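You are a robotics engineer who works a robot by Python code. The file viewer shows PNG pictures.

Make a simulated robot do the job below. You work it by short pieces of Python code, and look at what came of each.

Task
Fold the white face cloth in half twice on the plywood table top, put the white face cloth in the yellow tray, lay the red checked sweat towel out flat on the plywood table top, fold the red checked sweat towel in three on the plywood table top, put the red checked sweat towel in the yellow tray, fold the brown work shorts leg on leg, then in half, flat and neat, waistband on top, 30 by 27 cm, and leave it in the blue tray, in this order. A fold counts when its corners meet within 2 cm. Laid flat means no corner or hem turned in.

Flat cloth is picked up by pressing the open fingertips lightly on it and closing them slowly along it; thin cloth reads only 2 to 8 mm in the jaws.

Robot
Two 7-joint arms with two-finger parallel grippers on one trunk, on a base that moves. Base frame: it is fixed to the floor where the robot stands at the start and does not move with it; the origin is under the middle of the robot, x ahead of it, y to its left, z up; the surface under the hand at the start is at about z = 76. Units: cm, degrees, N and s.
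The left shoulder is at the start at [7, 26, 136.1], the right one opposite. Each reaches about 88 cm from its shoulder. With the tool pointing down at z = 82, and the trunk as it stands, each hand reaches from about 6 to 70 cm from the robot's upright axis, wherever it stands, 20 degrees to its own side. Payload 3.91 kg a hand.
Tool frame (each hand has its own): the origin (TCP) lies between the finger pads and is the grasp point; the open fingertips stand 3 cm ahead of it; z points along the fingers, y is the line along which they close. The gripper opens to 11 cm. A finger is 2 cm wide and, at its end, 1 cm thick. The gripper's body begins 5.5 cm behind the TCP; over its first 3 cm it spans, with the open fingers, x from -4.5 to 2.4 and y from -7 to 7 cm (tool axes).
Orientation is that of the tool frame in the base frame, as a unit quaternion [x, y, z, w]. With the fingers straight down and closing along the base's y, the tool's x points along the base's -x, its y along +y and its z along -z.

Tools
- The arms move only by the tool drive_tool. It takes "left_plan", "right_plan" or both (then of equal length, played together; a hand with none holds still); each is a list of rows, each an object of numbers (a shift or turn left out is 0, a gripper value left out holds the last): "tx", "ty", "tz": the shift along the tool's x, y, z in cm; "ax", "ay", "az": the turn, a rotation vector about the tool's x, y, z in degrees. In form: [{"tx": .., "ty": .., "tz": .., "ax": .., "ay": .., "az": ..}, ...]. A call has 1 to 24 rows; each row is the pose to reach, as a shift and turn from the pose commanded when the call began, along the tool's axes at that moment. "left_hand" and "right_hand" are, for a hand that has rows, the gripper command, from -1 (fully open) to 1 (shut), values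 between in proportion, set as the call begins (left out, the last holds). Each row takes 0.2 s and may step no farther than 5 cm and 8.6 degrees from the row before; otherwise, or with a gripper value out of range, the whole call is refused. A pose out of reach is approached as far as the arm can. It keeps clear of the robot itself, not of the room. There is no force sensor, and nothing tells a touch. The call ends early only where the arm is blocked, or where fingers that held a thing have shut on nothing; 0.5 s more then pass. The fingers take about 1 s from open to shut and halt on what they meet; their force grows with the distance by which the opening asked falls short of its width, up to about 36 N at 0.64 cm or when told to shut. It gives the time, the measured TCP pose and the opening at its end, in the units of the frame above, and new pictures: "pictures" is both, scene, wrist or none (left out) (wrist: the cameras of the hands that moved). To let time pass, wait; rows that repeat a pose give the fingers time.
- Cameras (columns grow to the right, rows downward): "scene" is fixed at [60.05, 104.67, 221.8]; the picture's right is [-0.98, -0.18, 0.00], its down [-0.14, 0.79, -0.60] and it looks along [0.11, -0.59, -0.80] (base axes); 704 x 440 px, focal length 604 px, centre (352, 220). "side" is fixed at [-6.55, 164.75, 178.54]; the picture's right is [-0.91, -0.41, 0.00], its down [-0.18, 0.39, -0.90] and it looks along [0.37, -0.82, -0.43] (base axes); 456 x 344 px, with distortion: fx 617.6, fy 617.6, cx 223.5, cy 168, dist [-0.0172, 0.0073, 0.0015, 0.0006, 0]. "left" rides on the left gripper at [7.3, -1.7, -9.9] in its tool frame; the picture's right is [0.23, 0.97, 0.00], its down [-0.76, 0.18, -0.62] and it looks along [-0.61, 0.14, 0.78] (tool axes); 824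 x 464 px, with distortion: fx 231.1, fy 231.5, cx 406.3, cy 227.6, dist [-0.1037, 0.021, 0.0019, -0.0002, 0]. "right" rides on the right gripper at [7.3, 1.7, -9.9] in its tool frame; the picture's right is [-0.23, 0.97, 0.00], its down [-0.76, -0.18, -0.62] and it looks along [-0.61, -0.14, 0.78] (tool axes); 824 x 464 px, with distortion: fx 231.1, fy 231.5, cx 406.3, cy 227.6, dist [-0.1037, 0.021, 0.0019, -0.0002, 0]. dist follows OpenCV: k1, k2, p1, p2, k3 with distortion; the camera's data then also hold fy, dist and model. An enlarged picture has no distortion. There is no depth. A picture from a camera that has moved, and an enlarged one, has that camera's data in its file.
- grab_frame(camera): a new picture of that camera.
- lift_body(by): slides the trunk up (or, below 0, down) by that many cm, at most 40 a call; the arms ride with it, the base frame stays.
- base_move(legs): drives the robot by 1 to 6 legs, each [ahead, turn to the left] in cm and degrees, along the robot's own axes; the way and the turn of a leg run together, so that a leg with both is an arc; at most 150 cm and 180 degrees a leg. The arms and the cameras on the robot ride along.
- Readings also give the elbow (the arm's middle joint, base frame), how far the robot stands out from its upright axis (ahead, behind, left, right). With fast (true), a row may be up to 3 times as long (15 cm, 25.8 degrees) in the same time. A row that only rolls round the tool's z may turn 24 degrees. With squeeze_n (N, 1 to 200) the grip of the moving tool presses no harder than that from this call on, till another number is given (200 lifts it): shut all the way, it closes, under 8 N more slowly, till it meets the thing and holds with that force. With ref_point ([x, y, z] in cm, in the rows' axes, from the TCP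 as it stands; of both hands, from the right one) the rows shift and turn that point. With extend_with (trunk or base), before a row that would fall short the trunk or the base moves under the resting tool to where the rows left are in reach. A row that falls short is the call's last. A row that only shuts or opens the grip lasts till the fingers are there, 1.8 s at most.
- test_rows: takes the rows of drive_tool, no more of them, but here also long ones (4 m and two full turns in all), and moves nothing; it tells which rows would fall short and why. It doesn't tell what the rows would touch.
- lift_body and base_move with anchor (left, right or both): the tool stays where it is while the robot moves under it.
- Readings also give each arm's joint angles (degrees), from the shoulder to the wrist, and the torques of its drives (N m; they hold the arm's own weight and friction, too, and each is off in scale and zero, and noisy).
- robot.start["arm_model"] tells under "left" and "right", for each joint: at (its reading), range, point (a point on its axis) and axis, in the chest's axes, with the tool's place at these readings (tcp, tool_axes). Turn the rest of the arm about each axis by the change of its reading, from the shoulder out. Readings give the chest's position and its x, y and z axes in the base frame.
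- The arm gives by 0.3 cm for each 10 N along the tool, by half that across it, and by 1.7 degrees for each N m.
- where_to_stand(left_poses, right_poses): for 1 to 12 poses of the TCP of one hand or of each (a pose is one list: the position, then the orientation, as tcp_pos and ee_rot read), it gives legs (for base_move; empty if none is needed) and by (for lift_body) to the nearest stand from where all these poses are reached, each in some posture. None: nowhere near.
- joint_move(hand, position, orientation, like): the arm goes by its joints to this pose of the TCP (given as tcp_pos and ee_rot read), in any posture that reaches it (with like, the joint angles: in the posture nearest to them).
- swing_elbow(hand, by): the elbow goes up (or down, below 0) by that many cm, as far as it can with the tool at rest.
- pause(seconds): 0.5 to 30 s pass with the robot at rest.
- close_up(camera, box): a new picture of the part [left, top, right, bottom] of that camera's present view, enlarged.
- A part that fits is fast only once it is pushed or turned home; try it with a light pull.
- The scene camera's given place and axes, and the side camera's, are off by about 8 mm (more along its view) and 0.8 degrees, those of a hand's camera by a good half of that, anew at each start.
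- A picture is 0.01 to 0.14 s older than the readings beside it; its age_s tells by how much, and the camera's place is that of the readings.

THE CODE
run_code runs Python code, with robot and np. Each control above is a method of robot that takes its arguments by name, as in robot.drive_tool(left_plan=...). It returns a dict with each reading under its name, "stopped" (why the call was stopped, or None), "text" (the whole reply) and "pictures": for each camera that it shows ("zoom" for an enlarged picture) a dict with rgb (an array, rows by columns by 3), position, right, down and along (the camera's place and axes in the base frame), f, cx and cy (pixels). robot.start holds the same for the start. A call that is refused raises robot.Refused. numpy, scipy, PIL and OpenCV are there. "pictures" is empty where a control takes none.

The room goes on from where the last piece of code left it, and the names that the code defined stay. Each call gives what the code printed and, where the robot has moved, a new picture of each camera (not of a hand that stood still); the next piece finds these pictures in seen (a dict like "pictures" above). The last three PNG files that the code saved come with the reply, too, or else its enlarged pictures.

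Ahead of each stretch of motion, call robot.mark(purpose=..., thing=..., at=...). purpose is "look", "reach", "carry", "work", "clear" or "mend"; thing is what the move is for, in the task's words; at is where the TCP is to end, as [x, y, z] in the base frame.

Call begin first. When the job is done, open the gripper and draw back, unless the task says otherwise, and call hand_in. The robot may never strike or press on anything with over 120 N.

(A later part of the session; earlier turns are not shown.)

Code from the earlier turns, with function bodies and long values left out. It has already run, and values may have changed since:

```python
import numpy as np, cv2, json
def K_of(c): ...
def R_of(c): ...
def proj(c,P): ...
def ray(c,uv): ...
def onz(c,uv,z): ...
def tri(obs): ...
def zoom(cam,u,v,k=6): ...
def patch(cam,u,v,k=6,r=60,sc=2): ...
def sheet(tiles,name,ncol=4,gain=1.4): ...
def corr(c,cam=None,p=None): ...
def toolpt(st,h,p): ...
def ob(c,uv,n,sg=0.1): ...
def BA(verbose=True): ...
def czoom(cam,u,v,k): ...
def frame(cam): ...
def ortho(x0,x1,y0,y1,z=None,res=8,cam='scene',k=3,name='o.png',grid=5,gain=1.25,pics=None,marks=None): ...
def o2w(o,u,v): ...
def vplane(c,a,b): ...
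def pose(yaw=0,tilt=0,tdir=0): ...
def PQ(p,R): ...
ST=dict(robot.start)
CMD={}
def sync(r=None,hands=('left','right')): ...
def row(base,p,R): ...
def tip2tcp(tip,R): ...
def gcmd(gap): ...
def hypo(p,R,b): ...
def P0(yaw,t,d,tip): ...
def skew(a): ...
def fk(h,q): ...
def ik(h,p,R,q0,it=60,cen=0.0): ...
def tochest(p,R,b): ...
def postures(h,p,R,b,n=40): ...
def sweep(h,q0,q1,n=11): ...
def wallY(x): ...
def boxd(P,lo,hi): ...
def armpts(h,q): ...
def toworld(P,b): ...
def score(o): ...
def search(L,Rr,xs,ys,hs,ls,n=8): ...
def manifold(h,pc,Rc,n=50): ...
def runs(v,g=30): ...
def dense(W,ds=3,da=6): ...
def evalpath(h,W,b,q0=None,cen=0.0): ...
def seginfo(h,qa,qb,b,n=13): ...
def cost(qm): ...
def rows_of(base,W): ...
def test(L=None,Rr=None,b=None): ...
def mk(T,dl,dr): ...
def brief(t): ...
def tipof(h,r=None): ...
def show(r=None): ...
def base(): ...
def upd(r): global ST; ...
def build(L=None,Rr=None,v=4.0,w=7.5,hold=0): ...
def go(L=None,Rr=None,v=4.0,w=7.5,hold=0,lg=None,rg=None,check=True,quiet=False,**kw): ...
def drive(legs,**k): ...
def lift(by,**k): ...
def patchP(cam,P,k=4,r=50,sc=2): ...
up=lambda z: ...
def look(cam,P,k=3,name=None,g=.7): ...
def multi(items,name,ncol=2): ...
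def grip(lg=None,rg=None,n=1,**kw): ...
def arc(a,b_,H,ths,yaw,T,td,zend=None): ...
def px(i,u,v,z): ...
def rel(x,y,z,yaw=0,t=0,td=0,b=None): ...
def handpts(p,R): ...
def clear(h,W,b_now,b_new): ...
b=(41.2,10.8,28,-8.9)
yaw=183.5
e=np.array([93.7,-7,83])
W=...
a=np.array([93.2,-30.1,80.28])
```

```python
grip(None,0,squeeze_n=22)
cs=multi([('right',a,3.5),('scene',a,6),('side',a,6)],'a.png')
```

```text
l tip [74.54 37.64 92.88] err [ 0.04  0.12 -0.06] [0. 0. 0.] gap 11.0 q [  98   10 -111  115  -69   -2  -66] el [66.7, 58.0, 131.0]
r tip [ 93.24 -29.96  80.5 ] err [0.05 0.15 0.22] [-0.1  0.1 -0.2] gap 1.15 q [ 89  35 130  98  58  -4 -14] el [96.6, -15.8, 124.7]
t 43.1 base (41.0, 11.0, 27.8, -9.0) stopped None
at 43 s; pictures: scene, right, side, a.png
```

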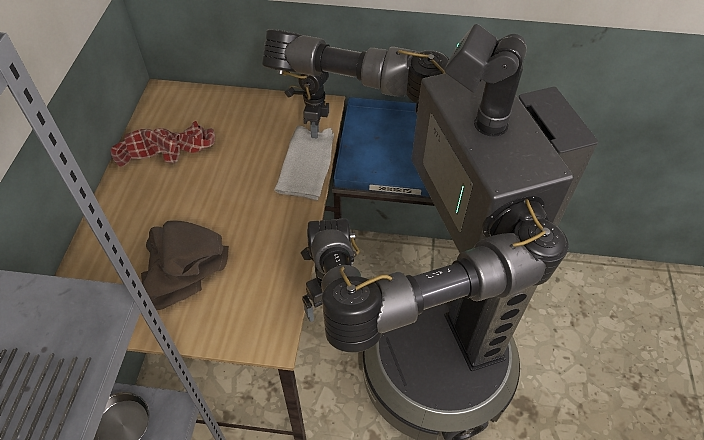

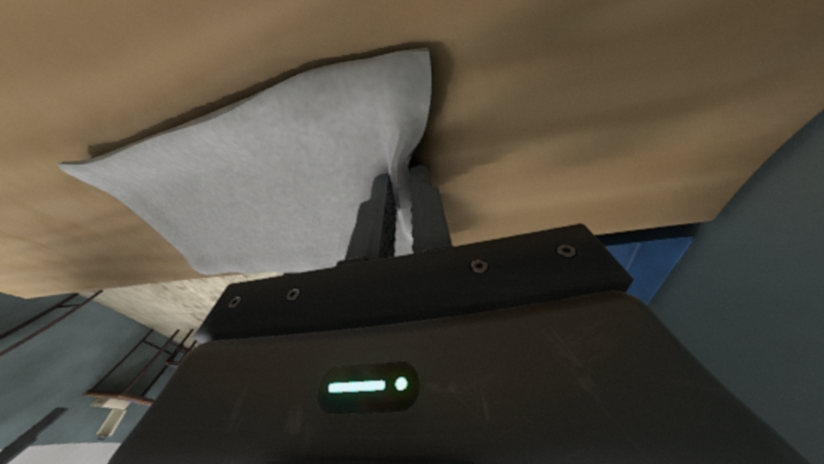

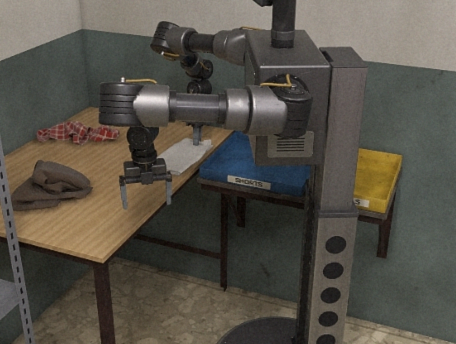

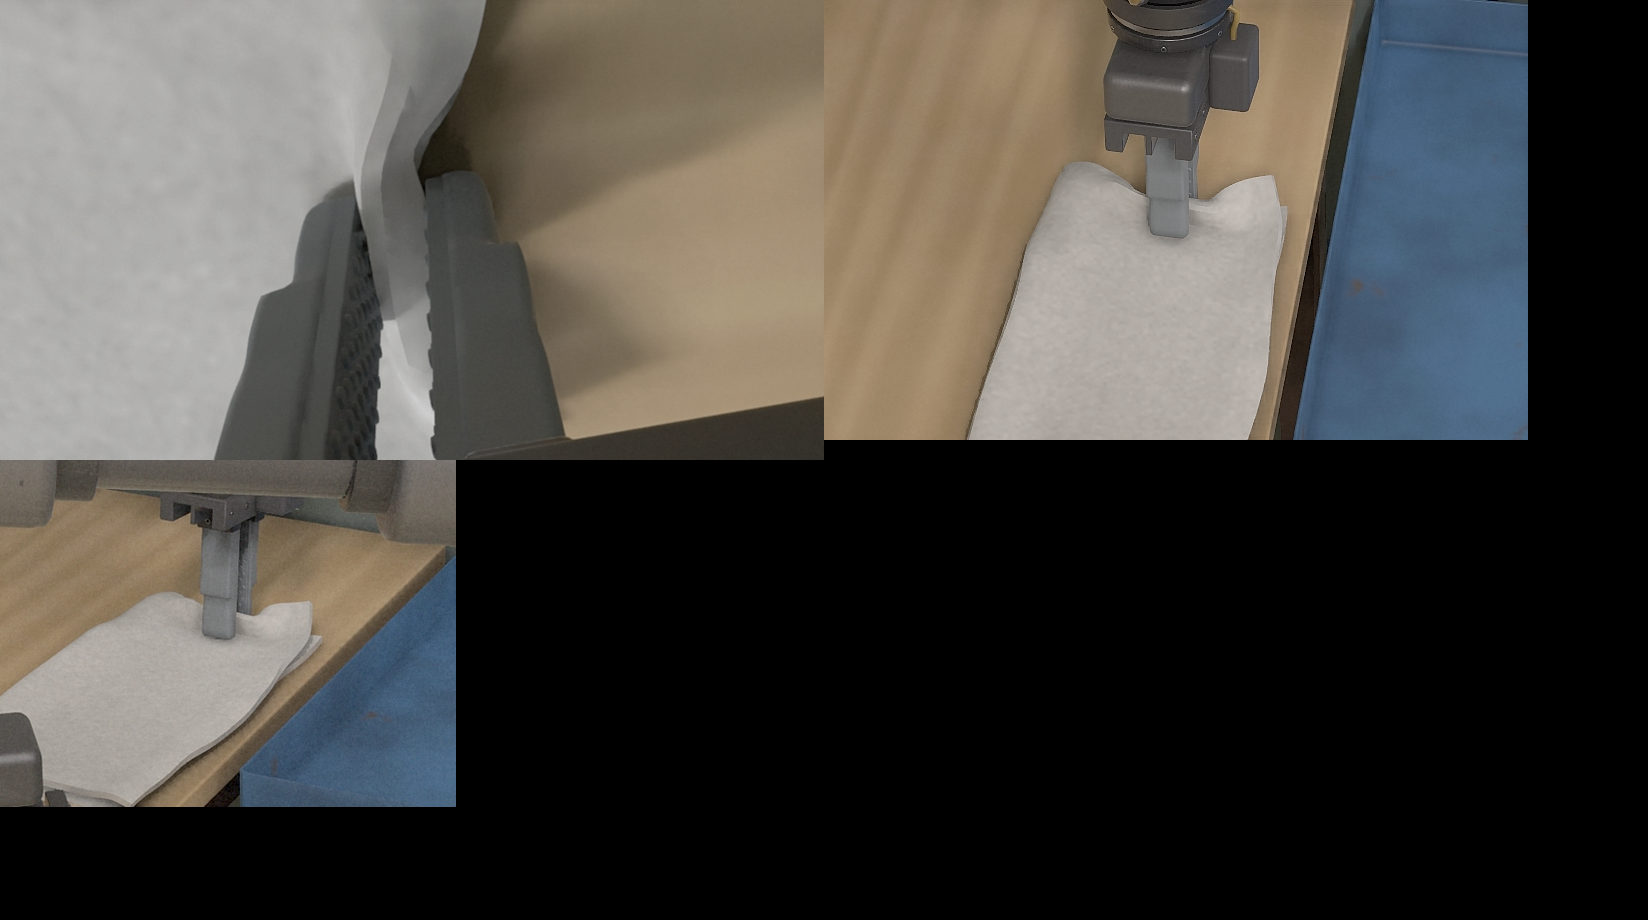

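```python
def arc2(a,b_,H,ths,yaw,T0,T1,td):
    a=np.array(a,float); b_=np.array(b_,float); W=[]
    for th in ths:
        s_=(1-np.cos(np.radians(th)))/2; p=a+(b_-a)*s_; p[2]+=H*np.sin(np.radians(th))
        W.append(P0(yaw,T0+(T1-T0)*th/180,td,p))
    return W
e=np.array([93.2,-7.8,82.9])
print(brief(test(None,arc2(a,e,9,[30,60,90,120,150,180],180,-7,30,90))))
robot.mark(purpose='work',thing='white face cloth',at=[93.2,-6.3,85.5])
go(None,arc2(a,e,9,[15,30,45,60,75],180,-7,30,90),v=2.2)
cs=multi([('right',tipof('right')-up(3),2),('scene',[93,-20,84],5),('side',[93,-20,84],5)],'a.png')
```

```text
every row is in reach
l tip [74.61 37.62 92.88] err [ 0.11  0.1  -0.06] [0. 0. 0.] gap 11.0 q [  98   10 -111  115  -69   -1  -66] el [66.7, 58.0, 131.0]
r tip [ 93.32 -21.81  89.93] err [ 0.11  0.03 -0.01] [ 0.  -0.1  0.1] gap 1.01 q [100   7 121 123  49  -9  -6] el [95.4, 1.8, 132.2]
t 45.2 base (41.1, 10.9, 27.8, -9.1) stopped None
at 46 s; pictures: scene, right, side, a.png
```

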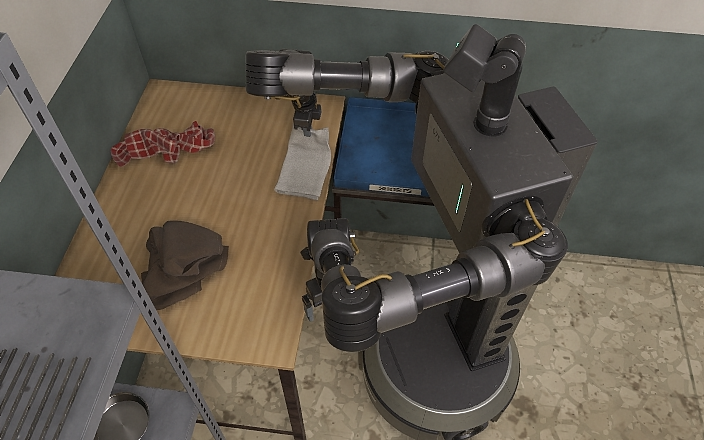

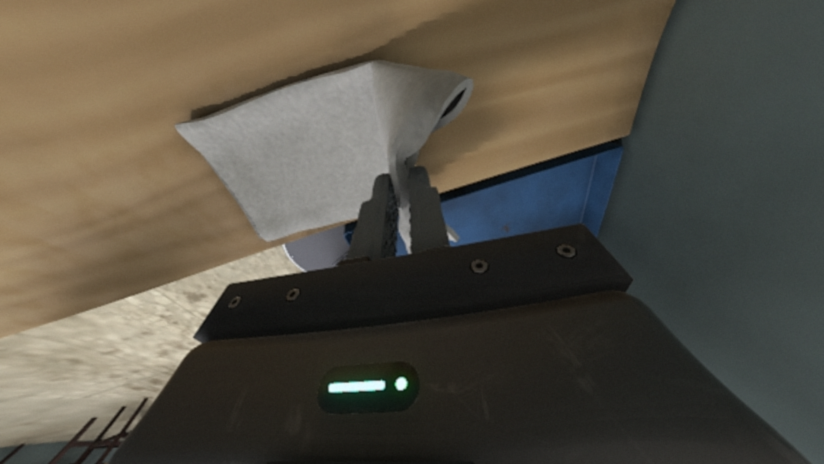

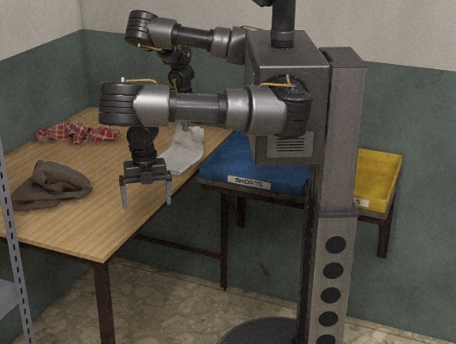

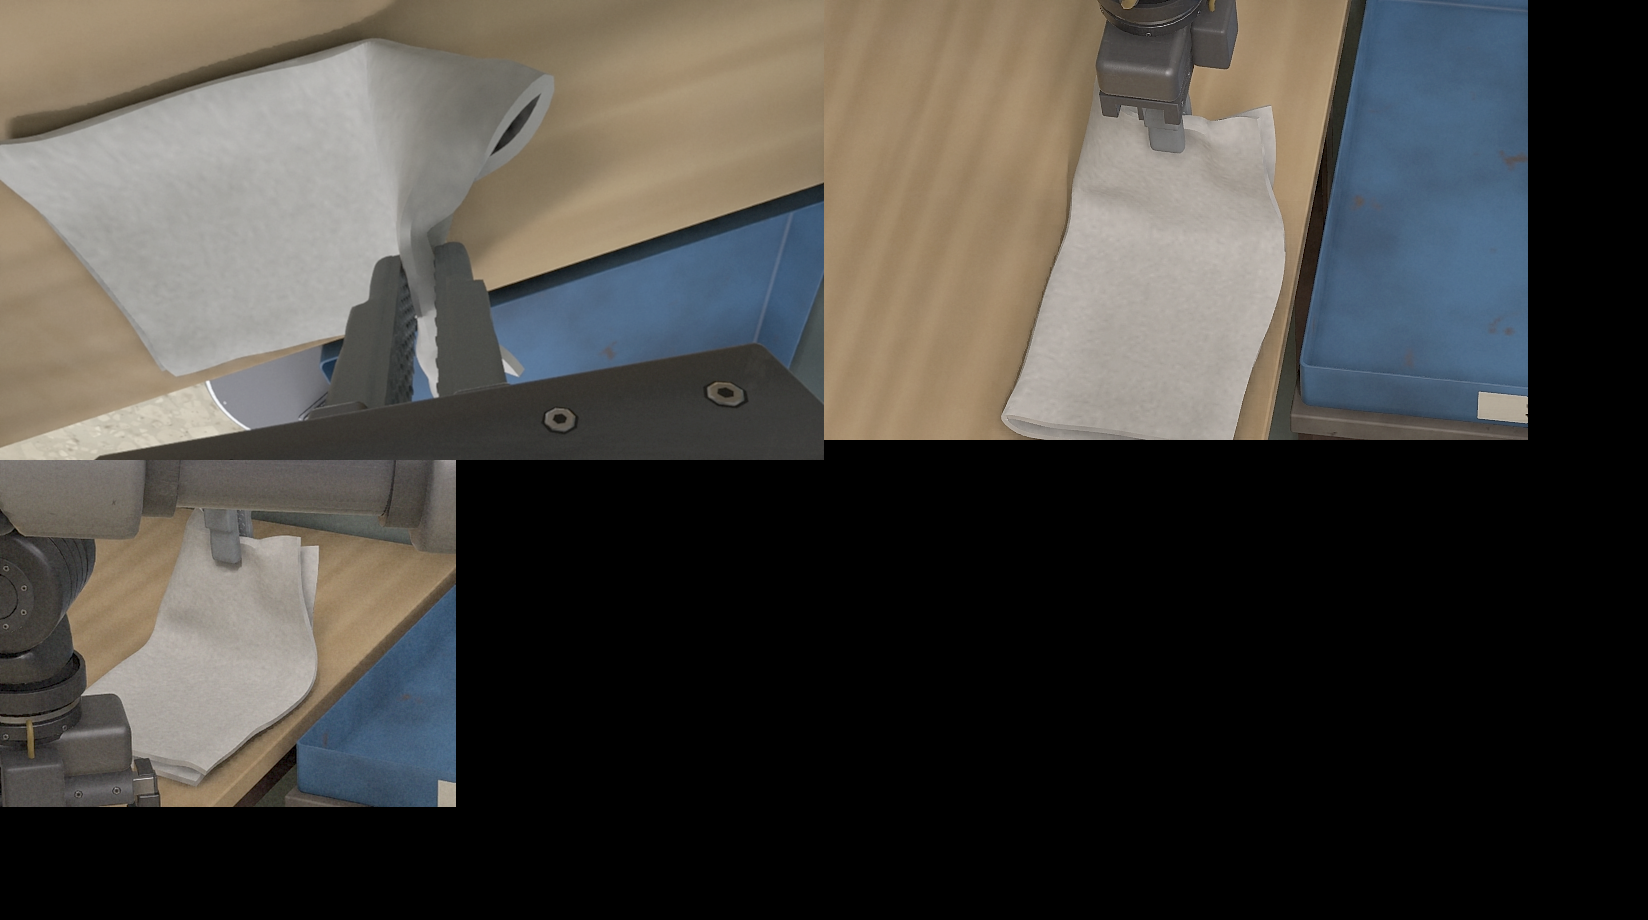

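```python
go(None,arc2(a,e,9,[90,105,120,135,150],180,-7,30,90),v=2.0)
cs=multi([('right',tipof('right')-up(3),2),('scene',[93,-10,83],6),('side',[93,-10,83],6)],'a.png')
O3=ortho(82,108,-26,2,z=80.7,res=20,cam='scene',k=6,name='o.png',grid=2)
```

```text
l tip [74.63 37.56 92.88] err [ 0.14  0.04 -0.06] [0.1 0.1 0. ] gap 11.0 q [  98   10 -111  115  -69   -2  -66] el [66.7, 58.0, 131.0]
r tip [93.31 -9.27 87.18] err [ 0.1   0.02 -0.04] [ 0.1 -0.2  0. ] gap 1.01 q [ 96 -24 132 120  32  -2  31] el [84.9, 19.2, 128.9]
t 47.9 base (41.1, 10.9, 27.8, -9.0) stopped None
at 49 s; pictures: scene, right, side, a.png, o.png
```

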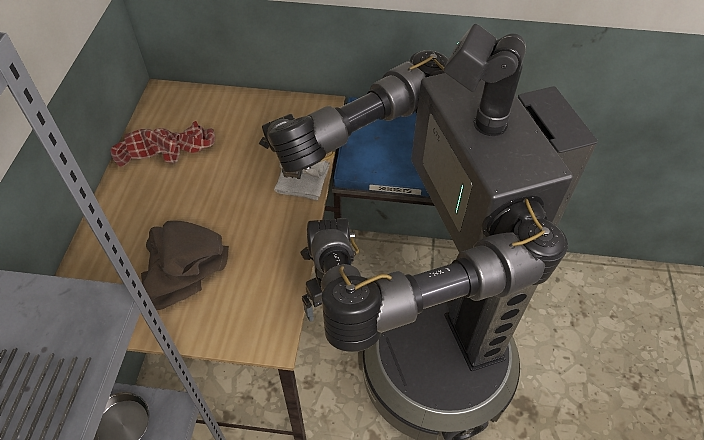

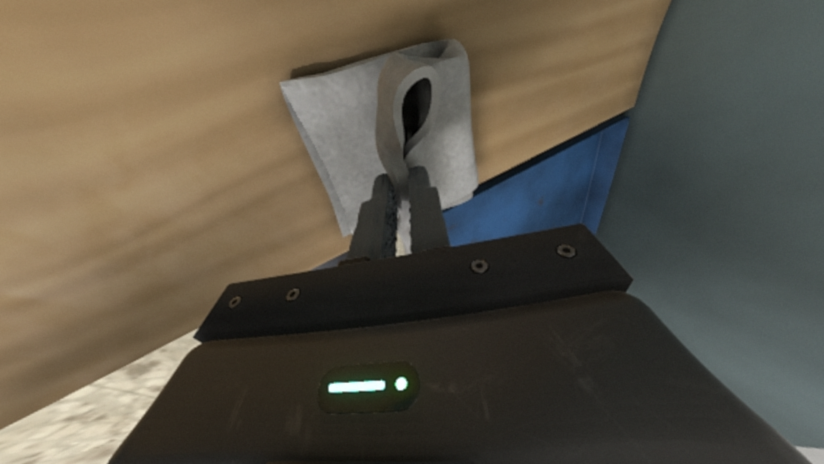

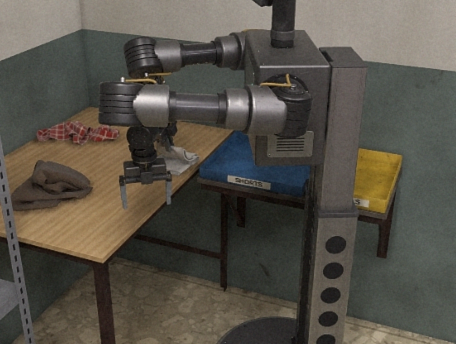

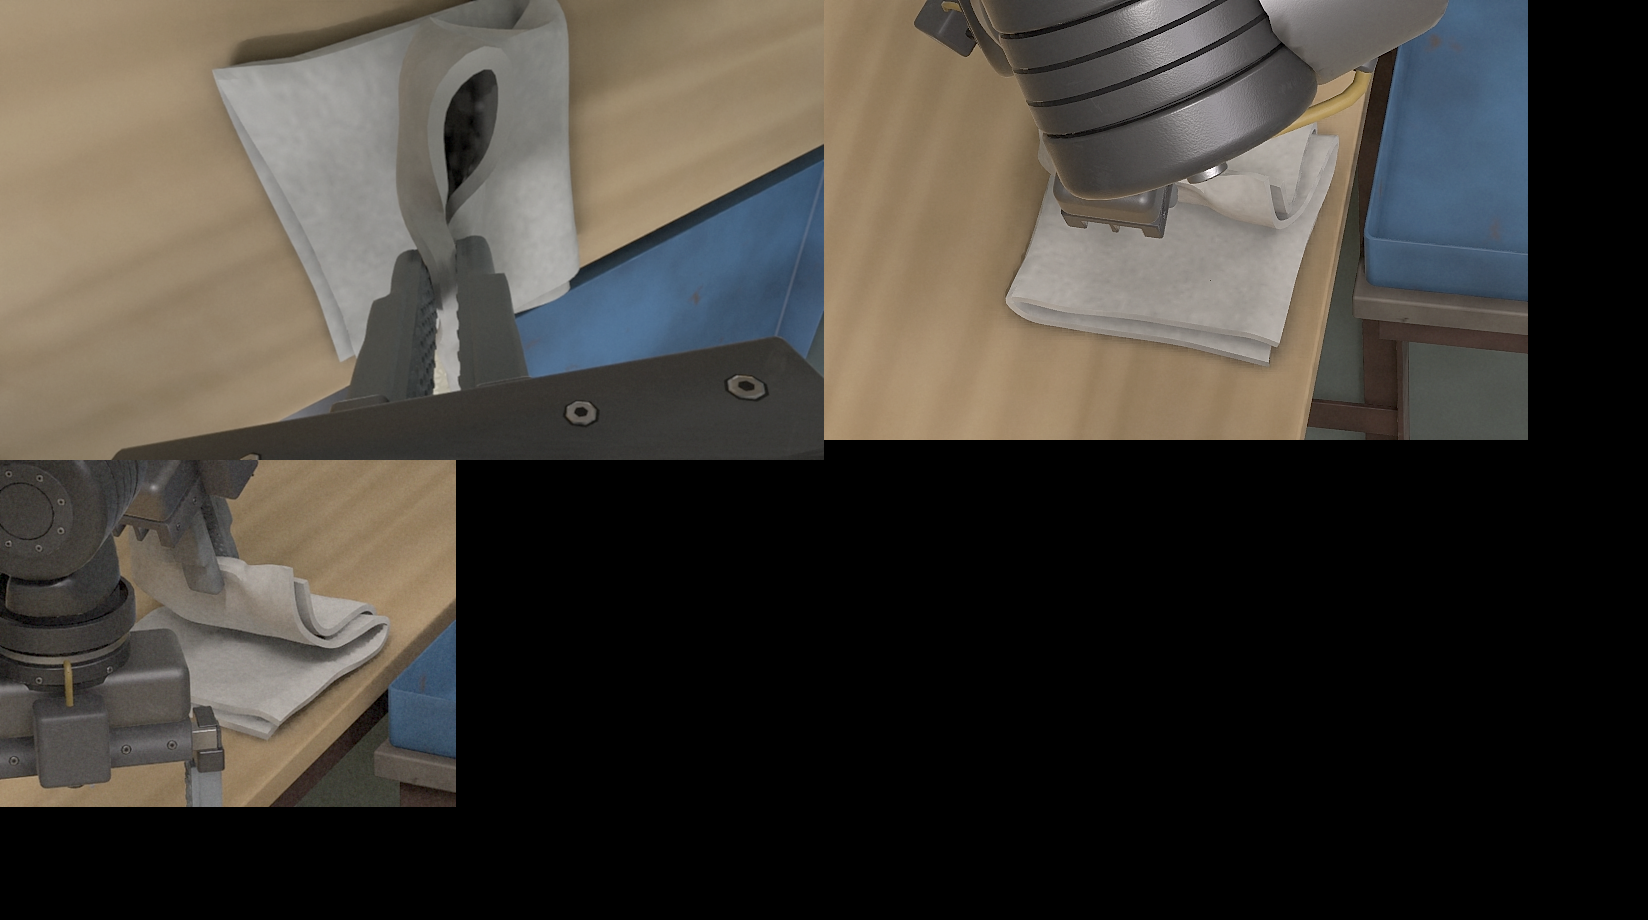

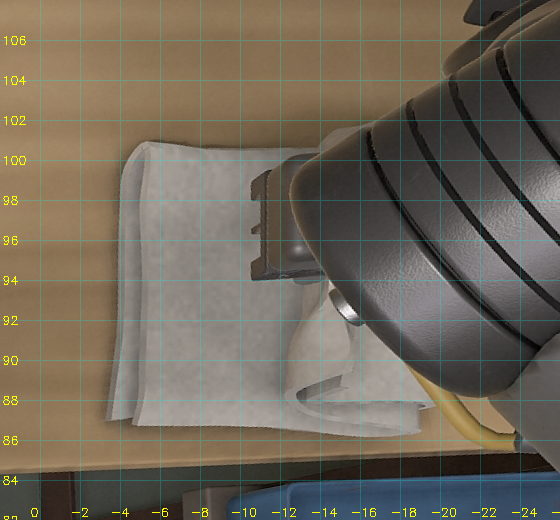

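```python
e2=np.array([93.2,-7.3,83.0])
for T1 in(38,35,32,30):
    t=test(None,[P0(180,T1-3,90,[93.2,-7.9,85.2]),P0(180,T1,90,e2)])
    if 'short' not in t: break
print(T1)
go(None,[P0(180,T1-3,90,[93.2,-7.9,85.2]),P0(180,T1,90,e2)],v=1.6)
cs=multi([('right',tipof('right')-up(1),2),('scene',[93,-10,83],6),('side',[93,-10,83],6),('left',[93,-10,83],6)],'a.png')
```

```text
32
l tip [74.63 37.6  92.86] err [ 0.13  0.08 -0.08] [0. 0. 0.] gap 11.0 q [  97   10 -111  115  -69   -2  -66] el [66.7, 58.0, 131.0]
r tip [93.34 -7.23 82.92] err [ 0.15  0.08 -0.08] [-0.2  0.2 -0.1] gap 1.03 q [ 94 -23 146 110  12   8  40] el [84.6, 19.5, 127.2]
t 49.8 base (41.1, 10.9, 27.8, -8.9) stopped None
at 50 s; pictures: scene, right, side, a.png
```

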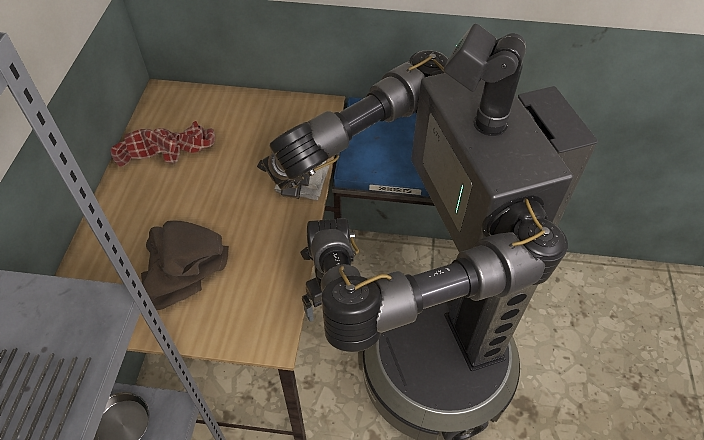

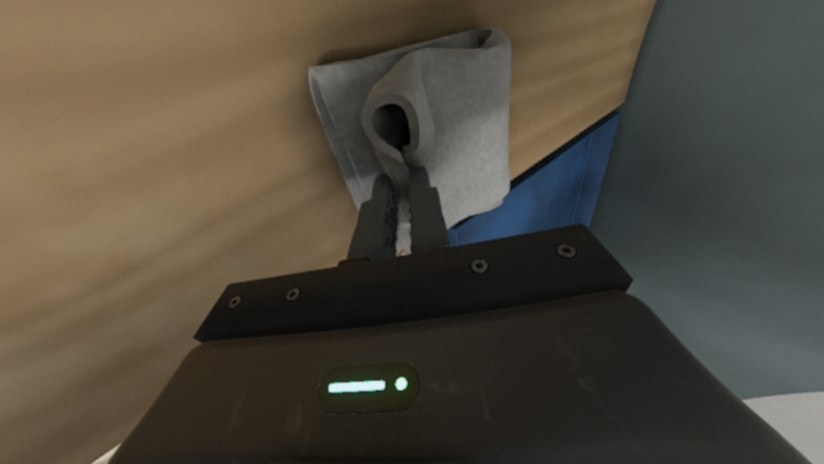

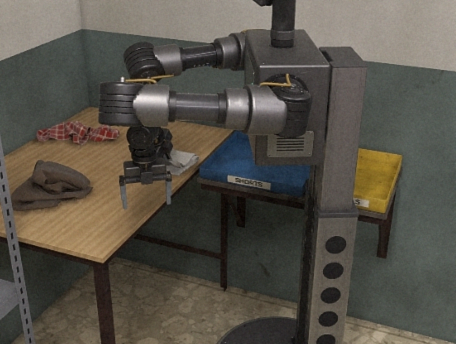

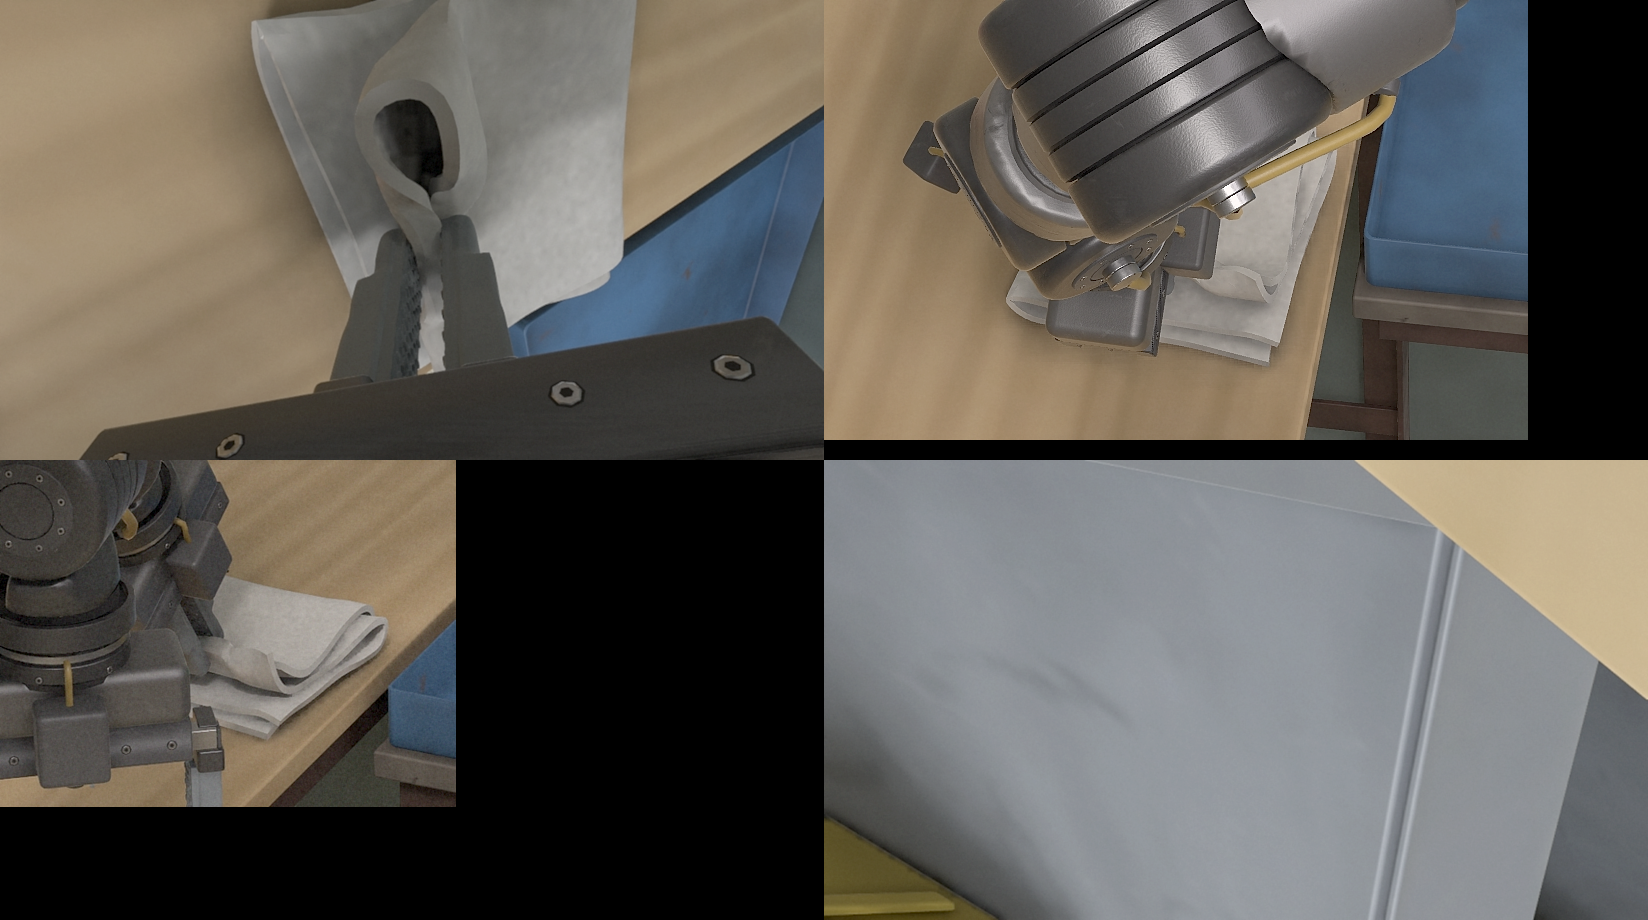

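```python
robot.mark(purpose='clear',thing='white face cloth',at=[93.2,-3.5,90])
grip(None,2.6,squeeze_n=200)
cs=multi([('right',tipof('right')-up(1),2),('side',[93,-10,83],6)],'b.png')
go(None,[P0(180,26,90,[93.2,-5.8,83.5]),P0(180,15,90,[93.2,-3.5,84.5]),P0(180,8,90,[93.2,-3.5,87])],v=1.2)
cs=multi([('right',tipof('right')-up(5),2),('scene',[93,-10,83],6),('side',[93,-10,83],6)],'a.png')
```

```text
l tip [74.61 37.58 92.87] err [ 0.11  0.06 -0.07] [0. 0. 0.] gap 11.0 q [  97   10 -111  115  -69   -2  -66] el [66.7, 58.0, 131.0]
r tip [93.3  -7.22 82.93] err [ 0.11  0.09 -0.07] [-0.2  0.1 -0. ] gap 2.62 q [ 94 -23 145 111  13   8  40] el [84.6, 19.6, 127.2]
t 50.5 base (41.1, 10.9, 27.8, -8.9) stopped None
l tip [74.61 37.58 92.89] err [ 0.11  0.06 -0.05] [0. 0. 0.] gap 11.0 q [  97   10 -111  115  -69   -2  -66] el [66.7, 58.0, 131.0]
r tip [93.33 -3.4  86.94] err [ 0.13  0.09 -0.06] [0.2 0.  0.3] gap 2.62 q [105 -14 142 121  33  -6  23] el [88.2, 14.9, 134.3]
t 52.3 base (41.1, 10.9, 27.8, -8.9) stopped None
at 52 s; pictures: scene, right, side, b.png, a.png
```

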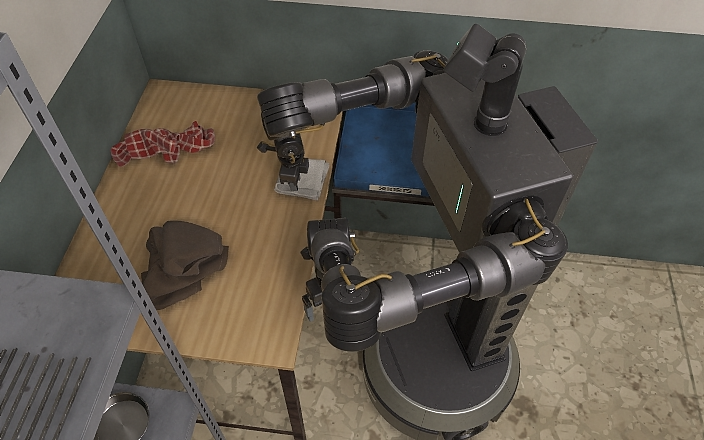

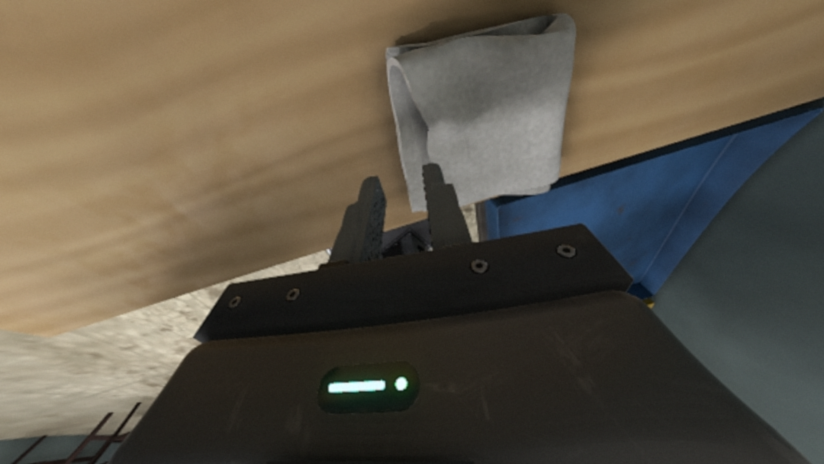

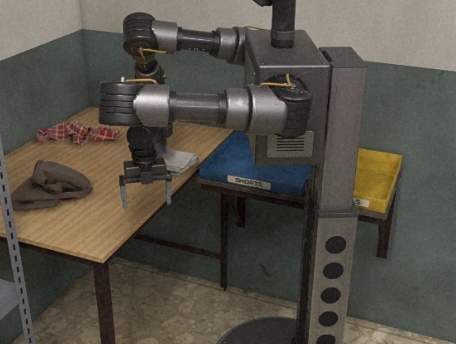

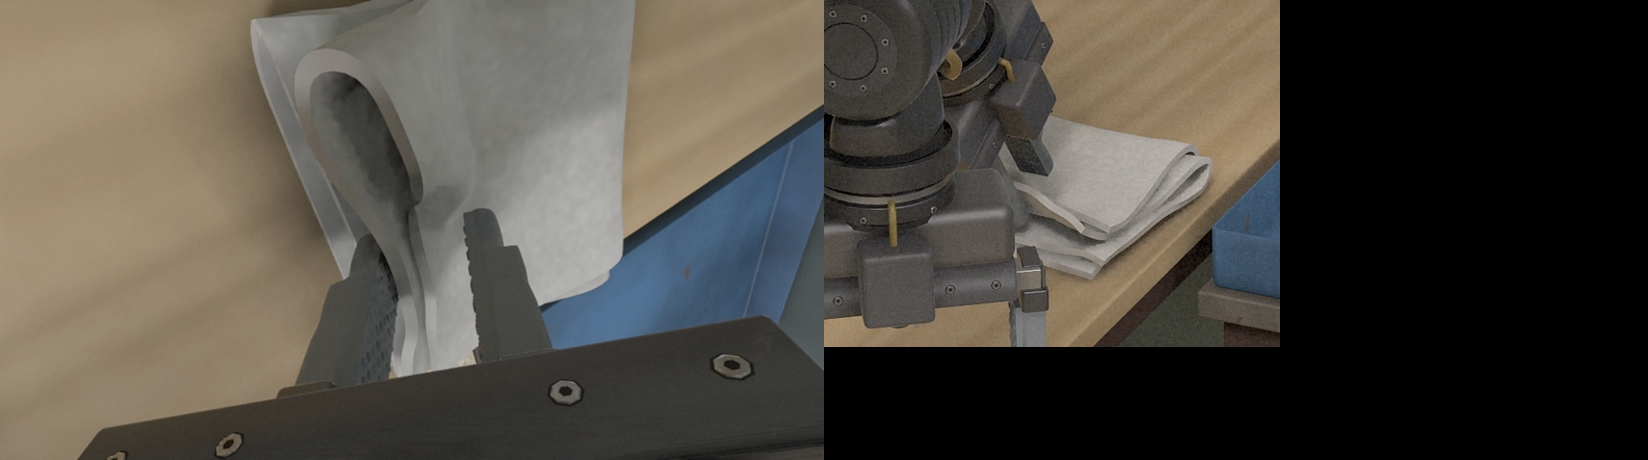

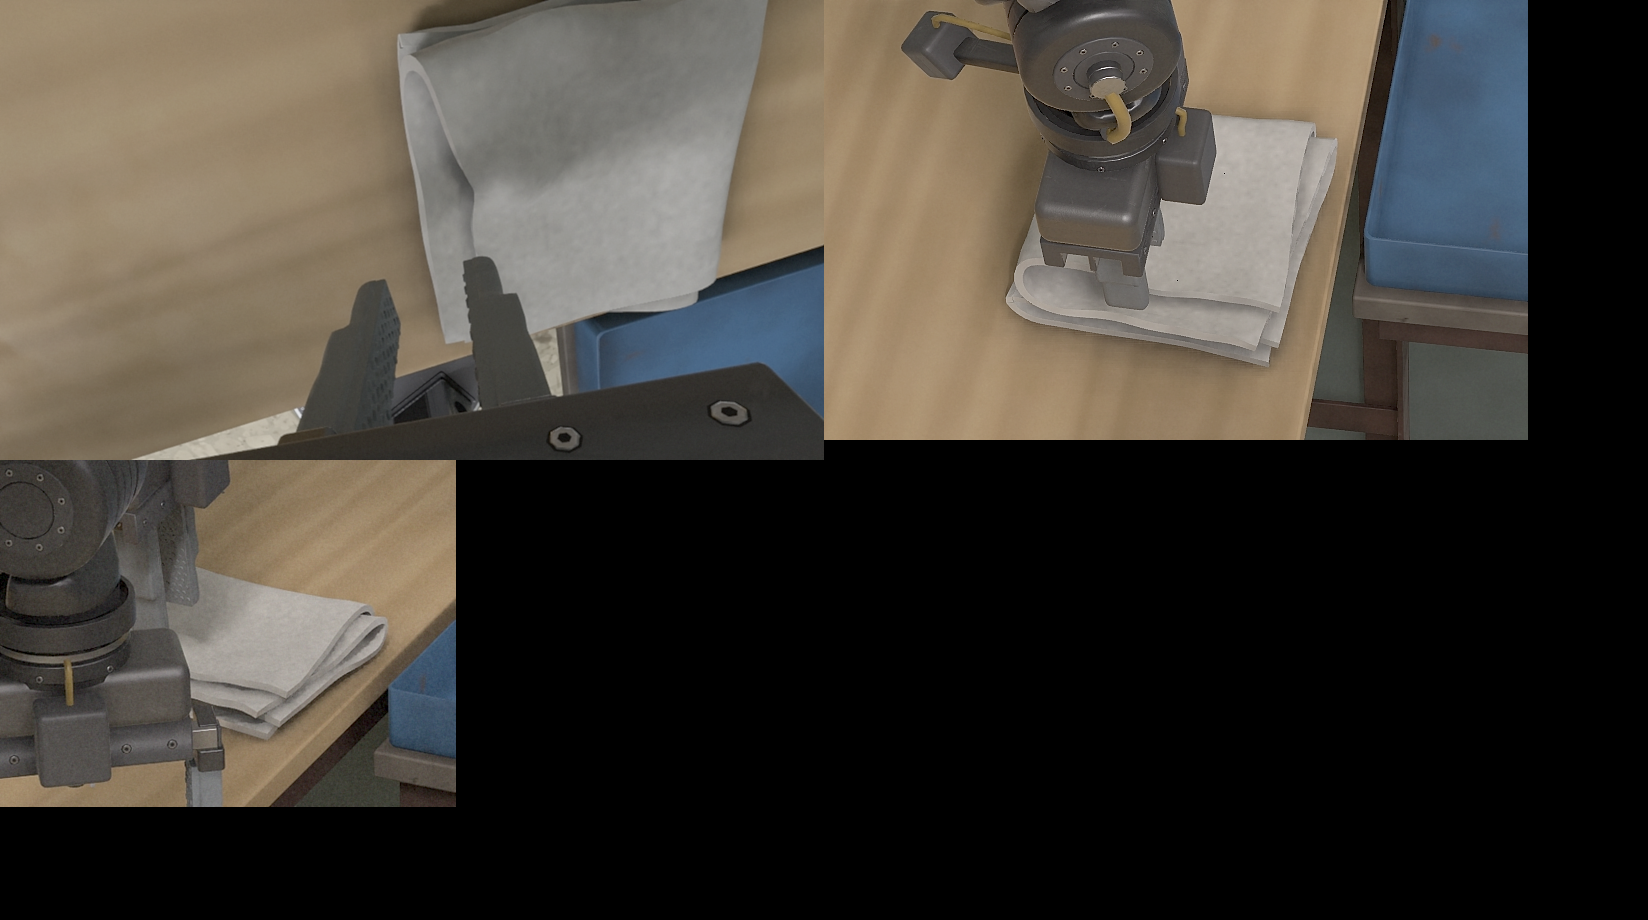

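```python
def big(cam,P,k=6,r=70,sc=4):
    t=corr(patchP(cam,P,k=k,r=r,sc=sc)); return t
TB=[big('scene',[88,-6,81.3]),big('side',[88,-6,81.3]),big('scene',[99,-5,81.5]),big('right',[96,-6,82],k=3,r=140,sc=2)]
sheet(TB,'a.png',ncol=2,gain=1.15)
```

```text
at 52 s; pictures: a.png
```

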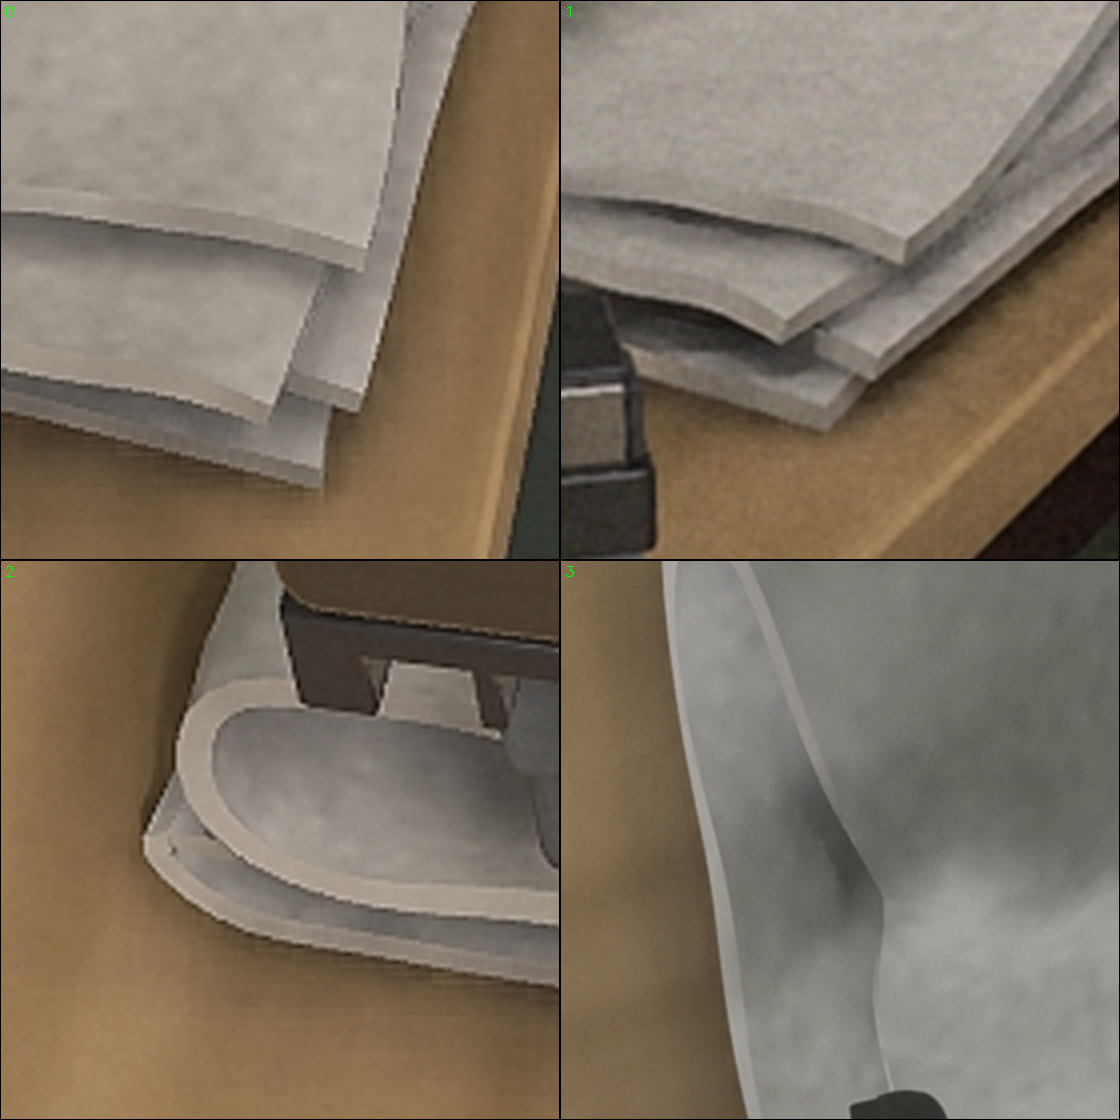

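```python
for n,a_,b_ in[('L1',(323,471),(828-560,410)),('L2',(361,394),(874-560,362)),('L3',(268,406),(784-560,323)),('L4',(365,250),(904-560,244))]:
    print(n,*tri([(TB[0],a_),(TB[1],b_)]))
```

```text
L1 [87.05 -3.82 80.33] [np.float64(0.0063062824532192805), np.float64(0.006306282453235816)]
L2 [86.76 -4.76 80.76] [np.float64(0.028457369652504304), np.float64(0.028457369652493285)]
L3 [87.67 -3.68 81.69] [np.float64(0.0017377077173368236), np.float64(0.0017377077172892497)]
L4 [86.9 -6.  82.1] [np.float64(0.0165511167447542), np.float64(0.01655111674471207)]
at 52 s; pictures: none, as the robot has not moved
```

```python
b=base()
for ye,T in[(-28.3,32),(-28.3,25),(-24,32)]:
    W=[CMD['right'],P0(180,7,90,[93,ye+23.3,80.3])]+arc2([93,ye+23.3,80.3],[93,ye,83],9,[45,90,135,180],180,-7,T,270)+[P0(180,15,270,[93,ye-4,84.5])]
    o=evalpath('right',W,b,q0=ST['right_joint angles']); print(ye,T,score(o),brief(test(None,W[1:])))
    print(toworld(armpts('right',o[-5]['q'])[0],b)[2:].round(0).tolist())
cs=multi([('right',[95,-8,82],1.6),('scene',[93,-10,83],6)],'a.png')
for uv in [(410,55),(438,125),(472,185),(470,250)]: pass
O2=ortho(82,106,-22,2,z=82,res=24,cam='right',k=2,name='b.png',grid=2)
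```

```text
-28.3 32 (0.0, 3, 8, 17) every row is in reach
[[93.0, -27.0, 130.0], [92.0, -31.0, 124.0], [92.0, -36.0, 118.0], [91.0, -41.0, 111.0], [93.0, -38.0, 104.0], [93.0, -35.0, 99.0], [93.0, -32.0, 94.0]]
-28.3 25 (0.0, 3, 11, 17) every row is in reach
[[95.0, -21.0, 133.0], [94.0, -26.0, 127.0], [93.0, -31.0, 121.0], [92.0, -36.0, 115.0], [93.0, -33.0, 108.0], [93.0, -32.0, 103.0], [93.0, -29.0, 96.0]]
-24 32 (0.0, 1, 12, 17) every row is in reach
[[94.0, -23.0, 130.0], [93.0, -28.0, 124.0], [92.0, -32.0, 118.0], [92.0, -37.0, 111.0], [93.0, -33.0, 104.0], [93.0, -31.0, 99.0], [93.0, -28.0, 94.0]]
at 52 s; pictures: scene, side, a.png, b.png
```

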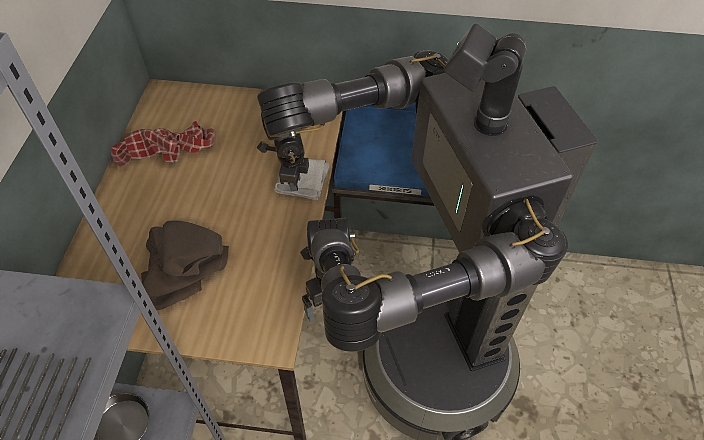

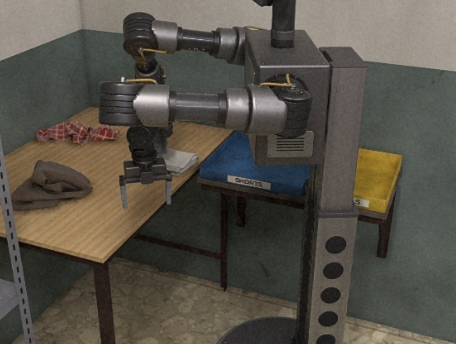

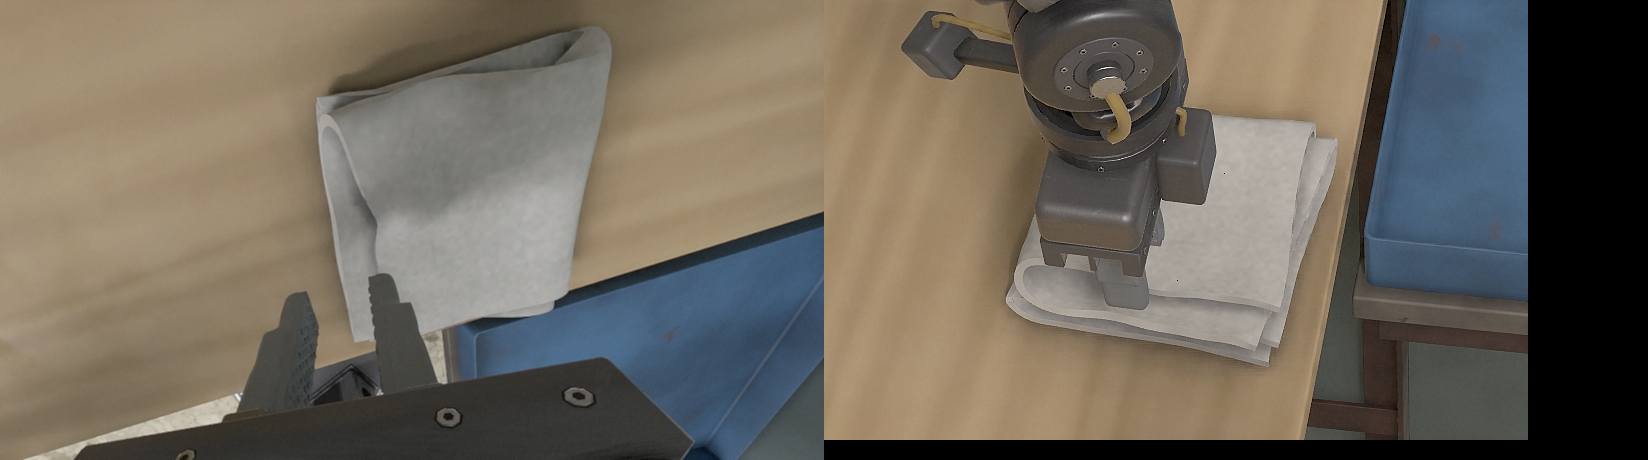

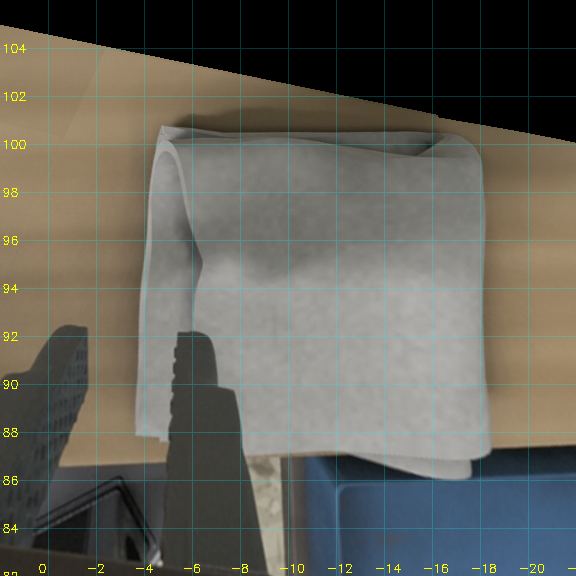

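```python
a=np.array([93.5,-5.3,81.3])
robot.mark(purpose='mend',thing='white face cloth',at=[93.5,-5,84.3])
go(None,[P0(180,5,90,a+up(2.5)),P0(180,5,90,a)],v=[2,1],rg=3.9)
cs=multi([('right',a,3),('scene',a,6)],'b.png')
grip(None,0,squeeze_n=12)
cs=multi([('right',a,3),('scene',a,6),('side',a,6)],'a.png')
```

```text
l tip [74.62 37.59 92.88] err [ 0.12  0.07 -0.06] [0. 0. 0.] gap 11.0 q [  98   10 -111  115  -69   -1  -66] el [66.7, 58.0, 130.9]
r tip [93.61 -5.23 81.33] err [0.12 0.07 0.03] [-0.   0.2 -0.2] gap 3.91 q [ 94 -12 137 115  41 -12  23] el [89.9, 13.7, 127.3]
t 53.7 base (41.1, 10.9, 27.8, -9.2) stopped None
l tip [74.58 37.59 92.88] err [ 0.08  0.07 -0.06] [0. 0. 0.] gap 11.0 q [  98   10 -111  115  -69   -1  -66] el [66.7, 58.0, 130.9]
r tip [93.64 -5.26 81.44] err [0.14 0.05 0.14] [-0.2  0.   0.3] gap 0.5 q [ 94 -12 137 115  41 -12  23] el [89.8, 13.8, 127.3]
t 56.7 base (41.0, 10.9, 27.8, -9.2) stopped None
at 57 s; pictures: scene, right, side, b.png, a.png
```

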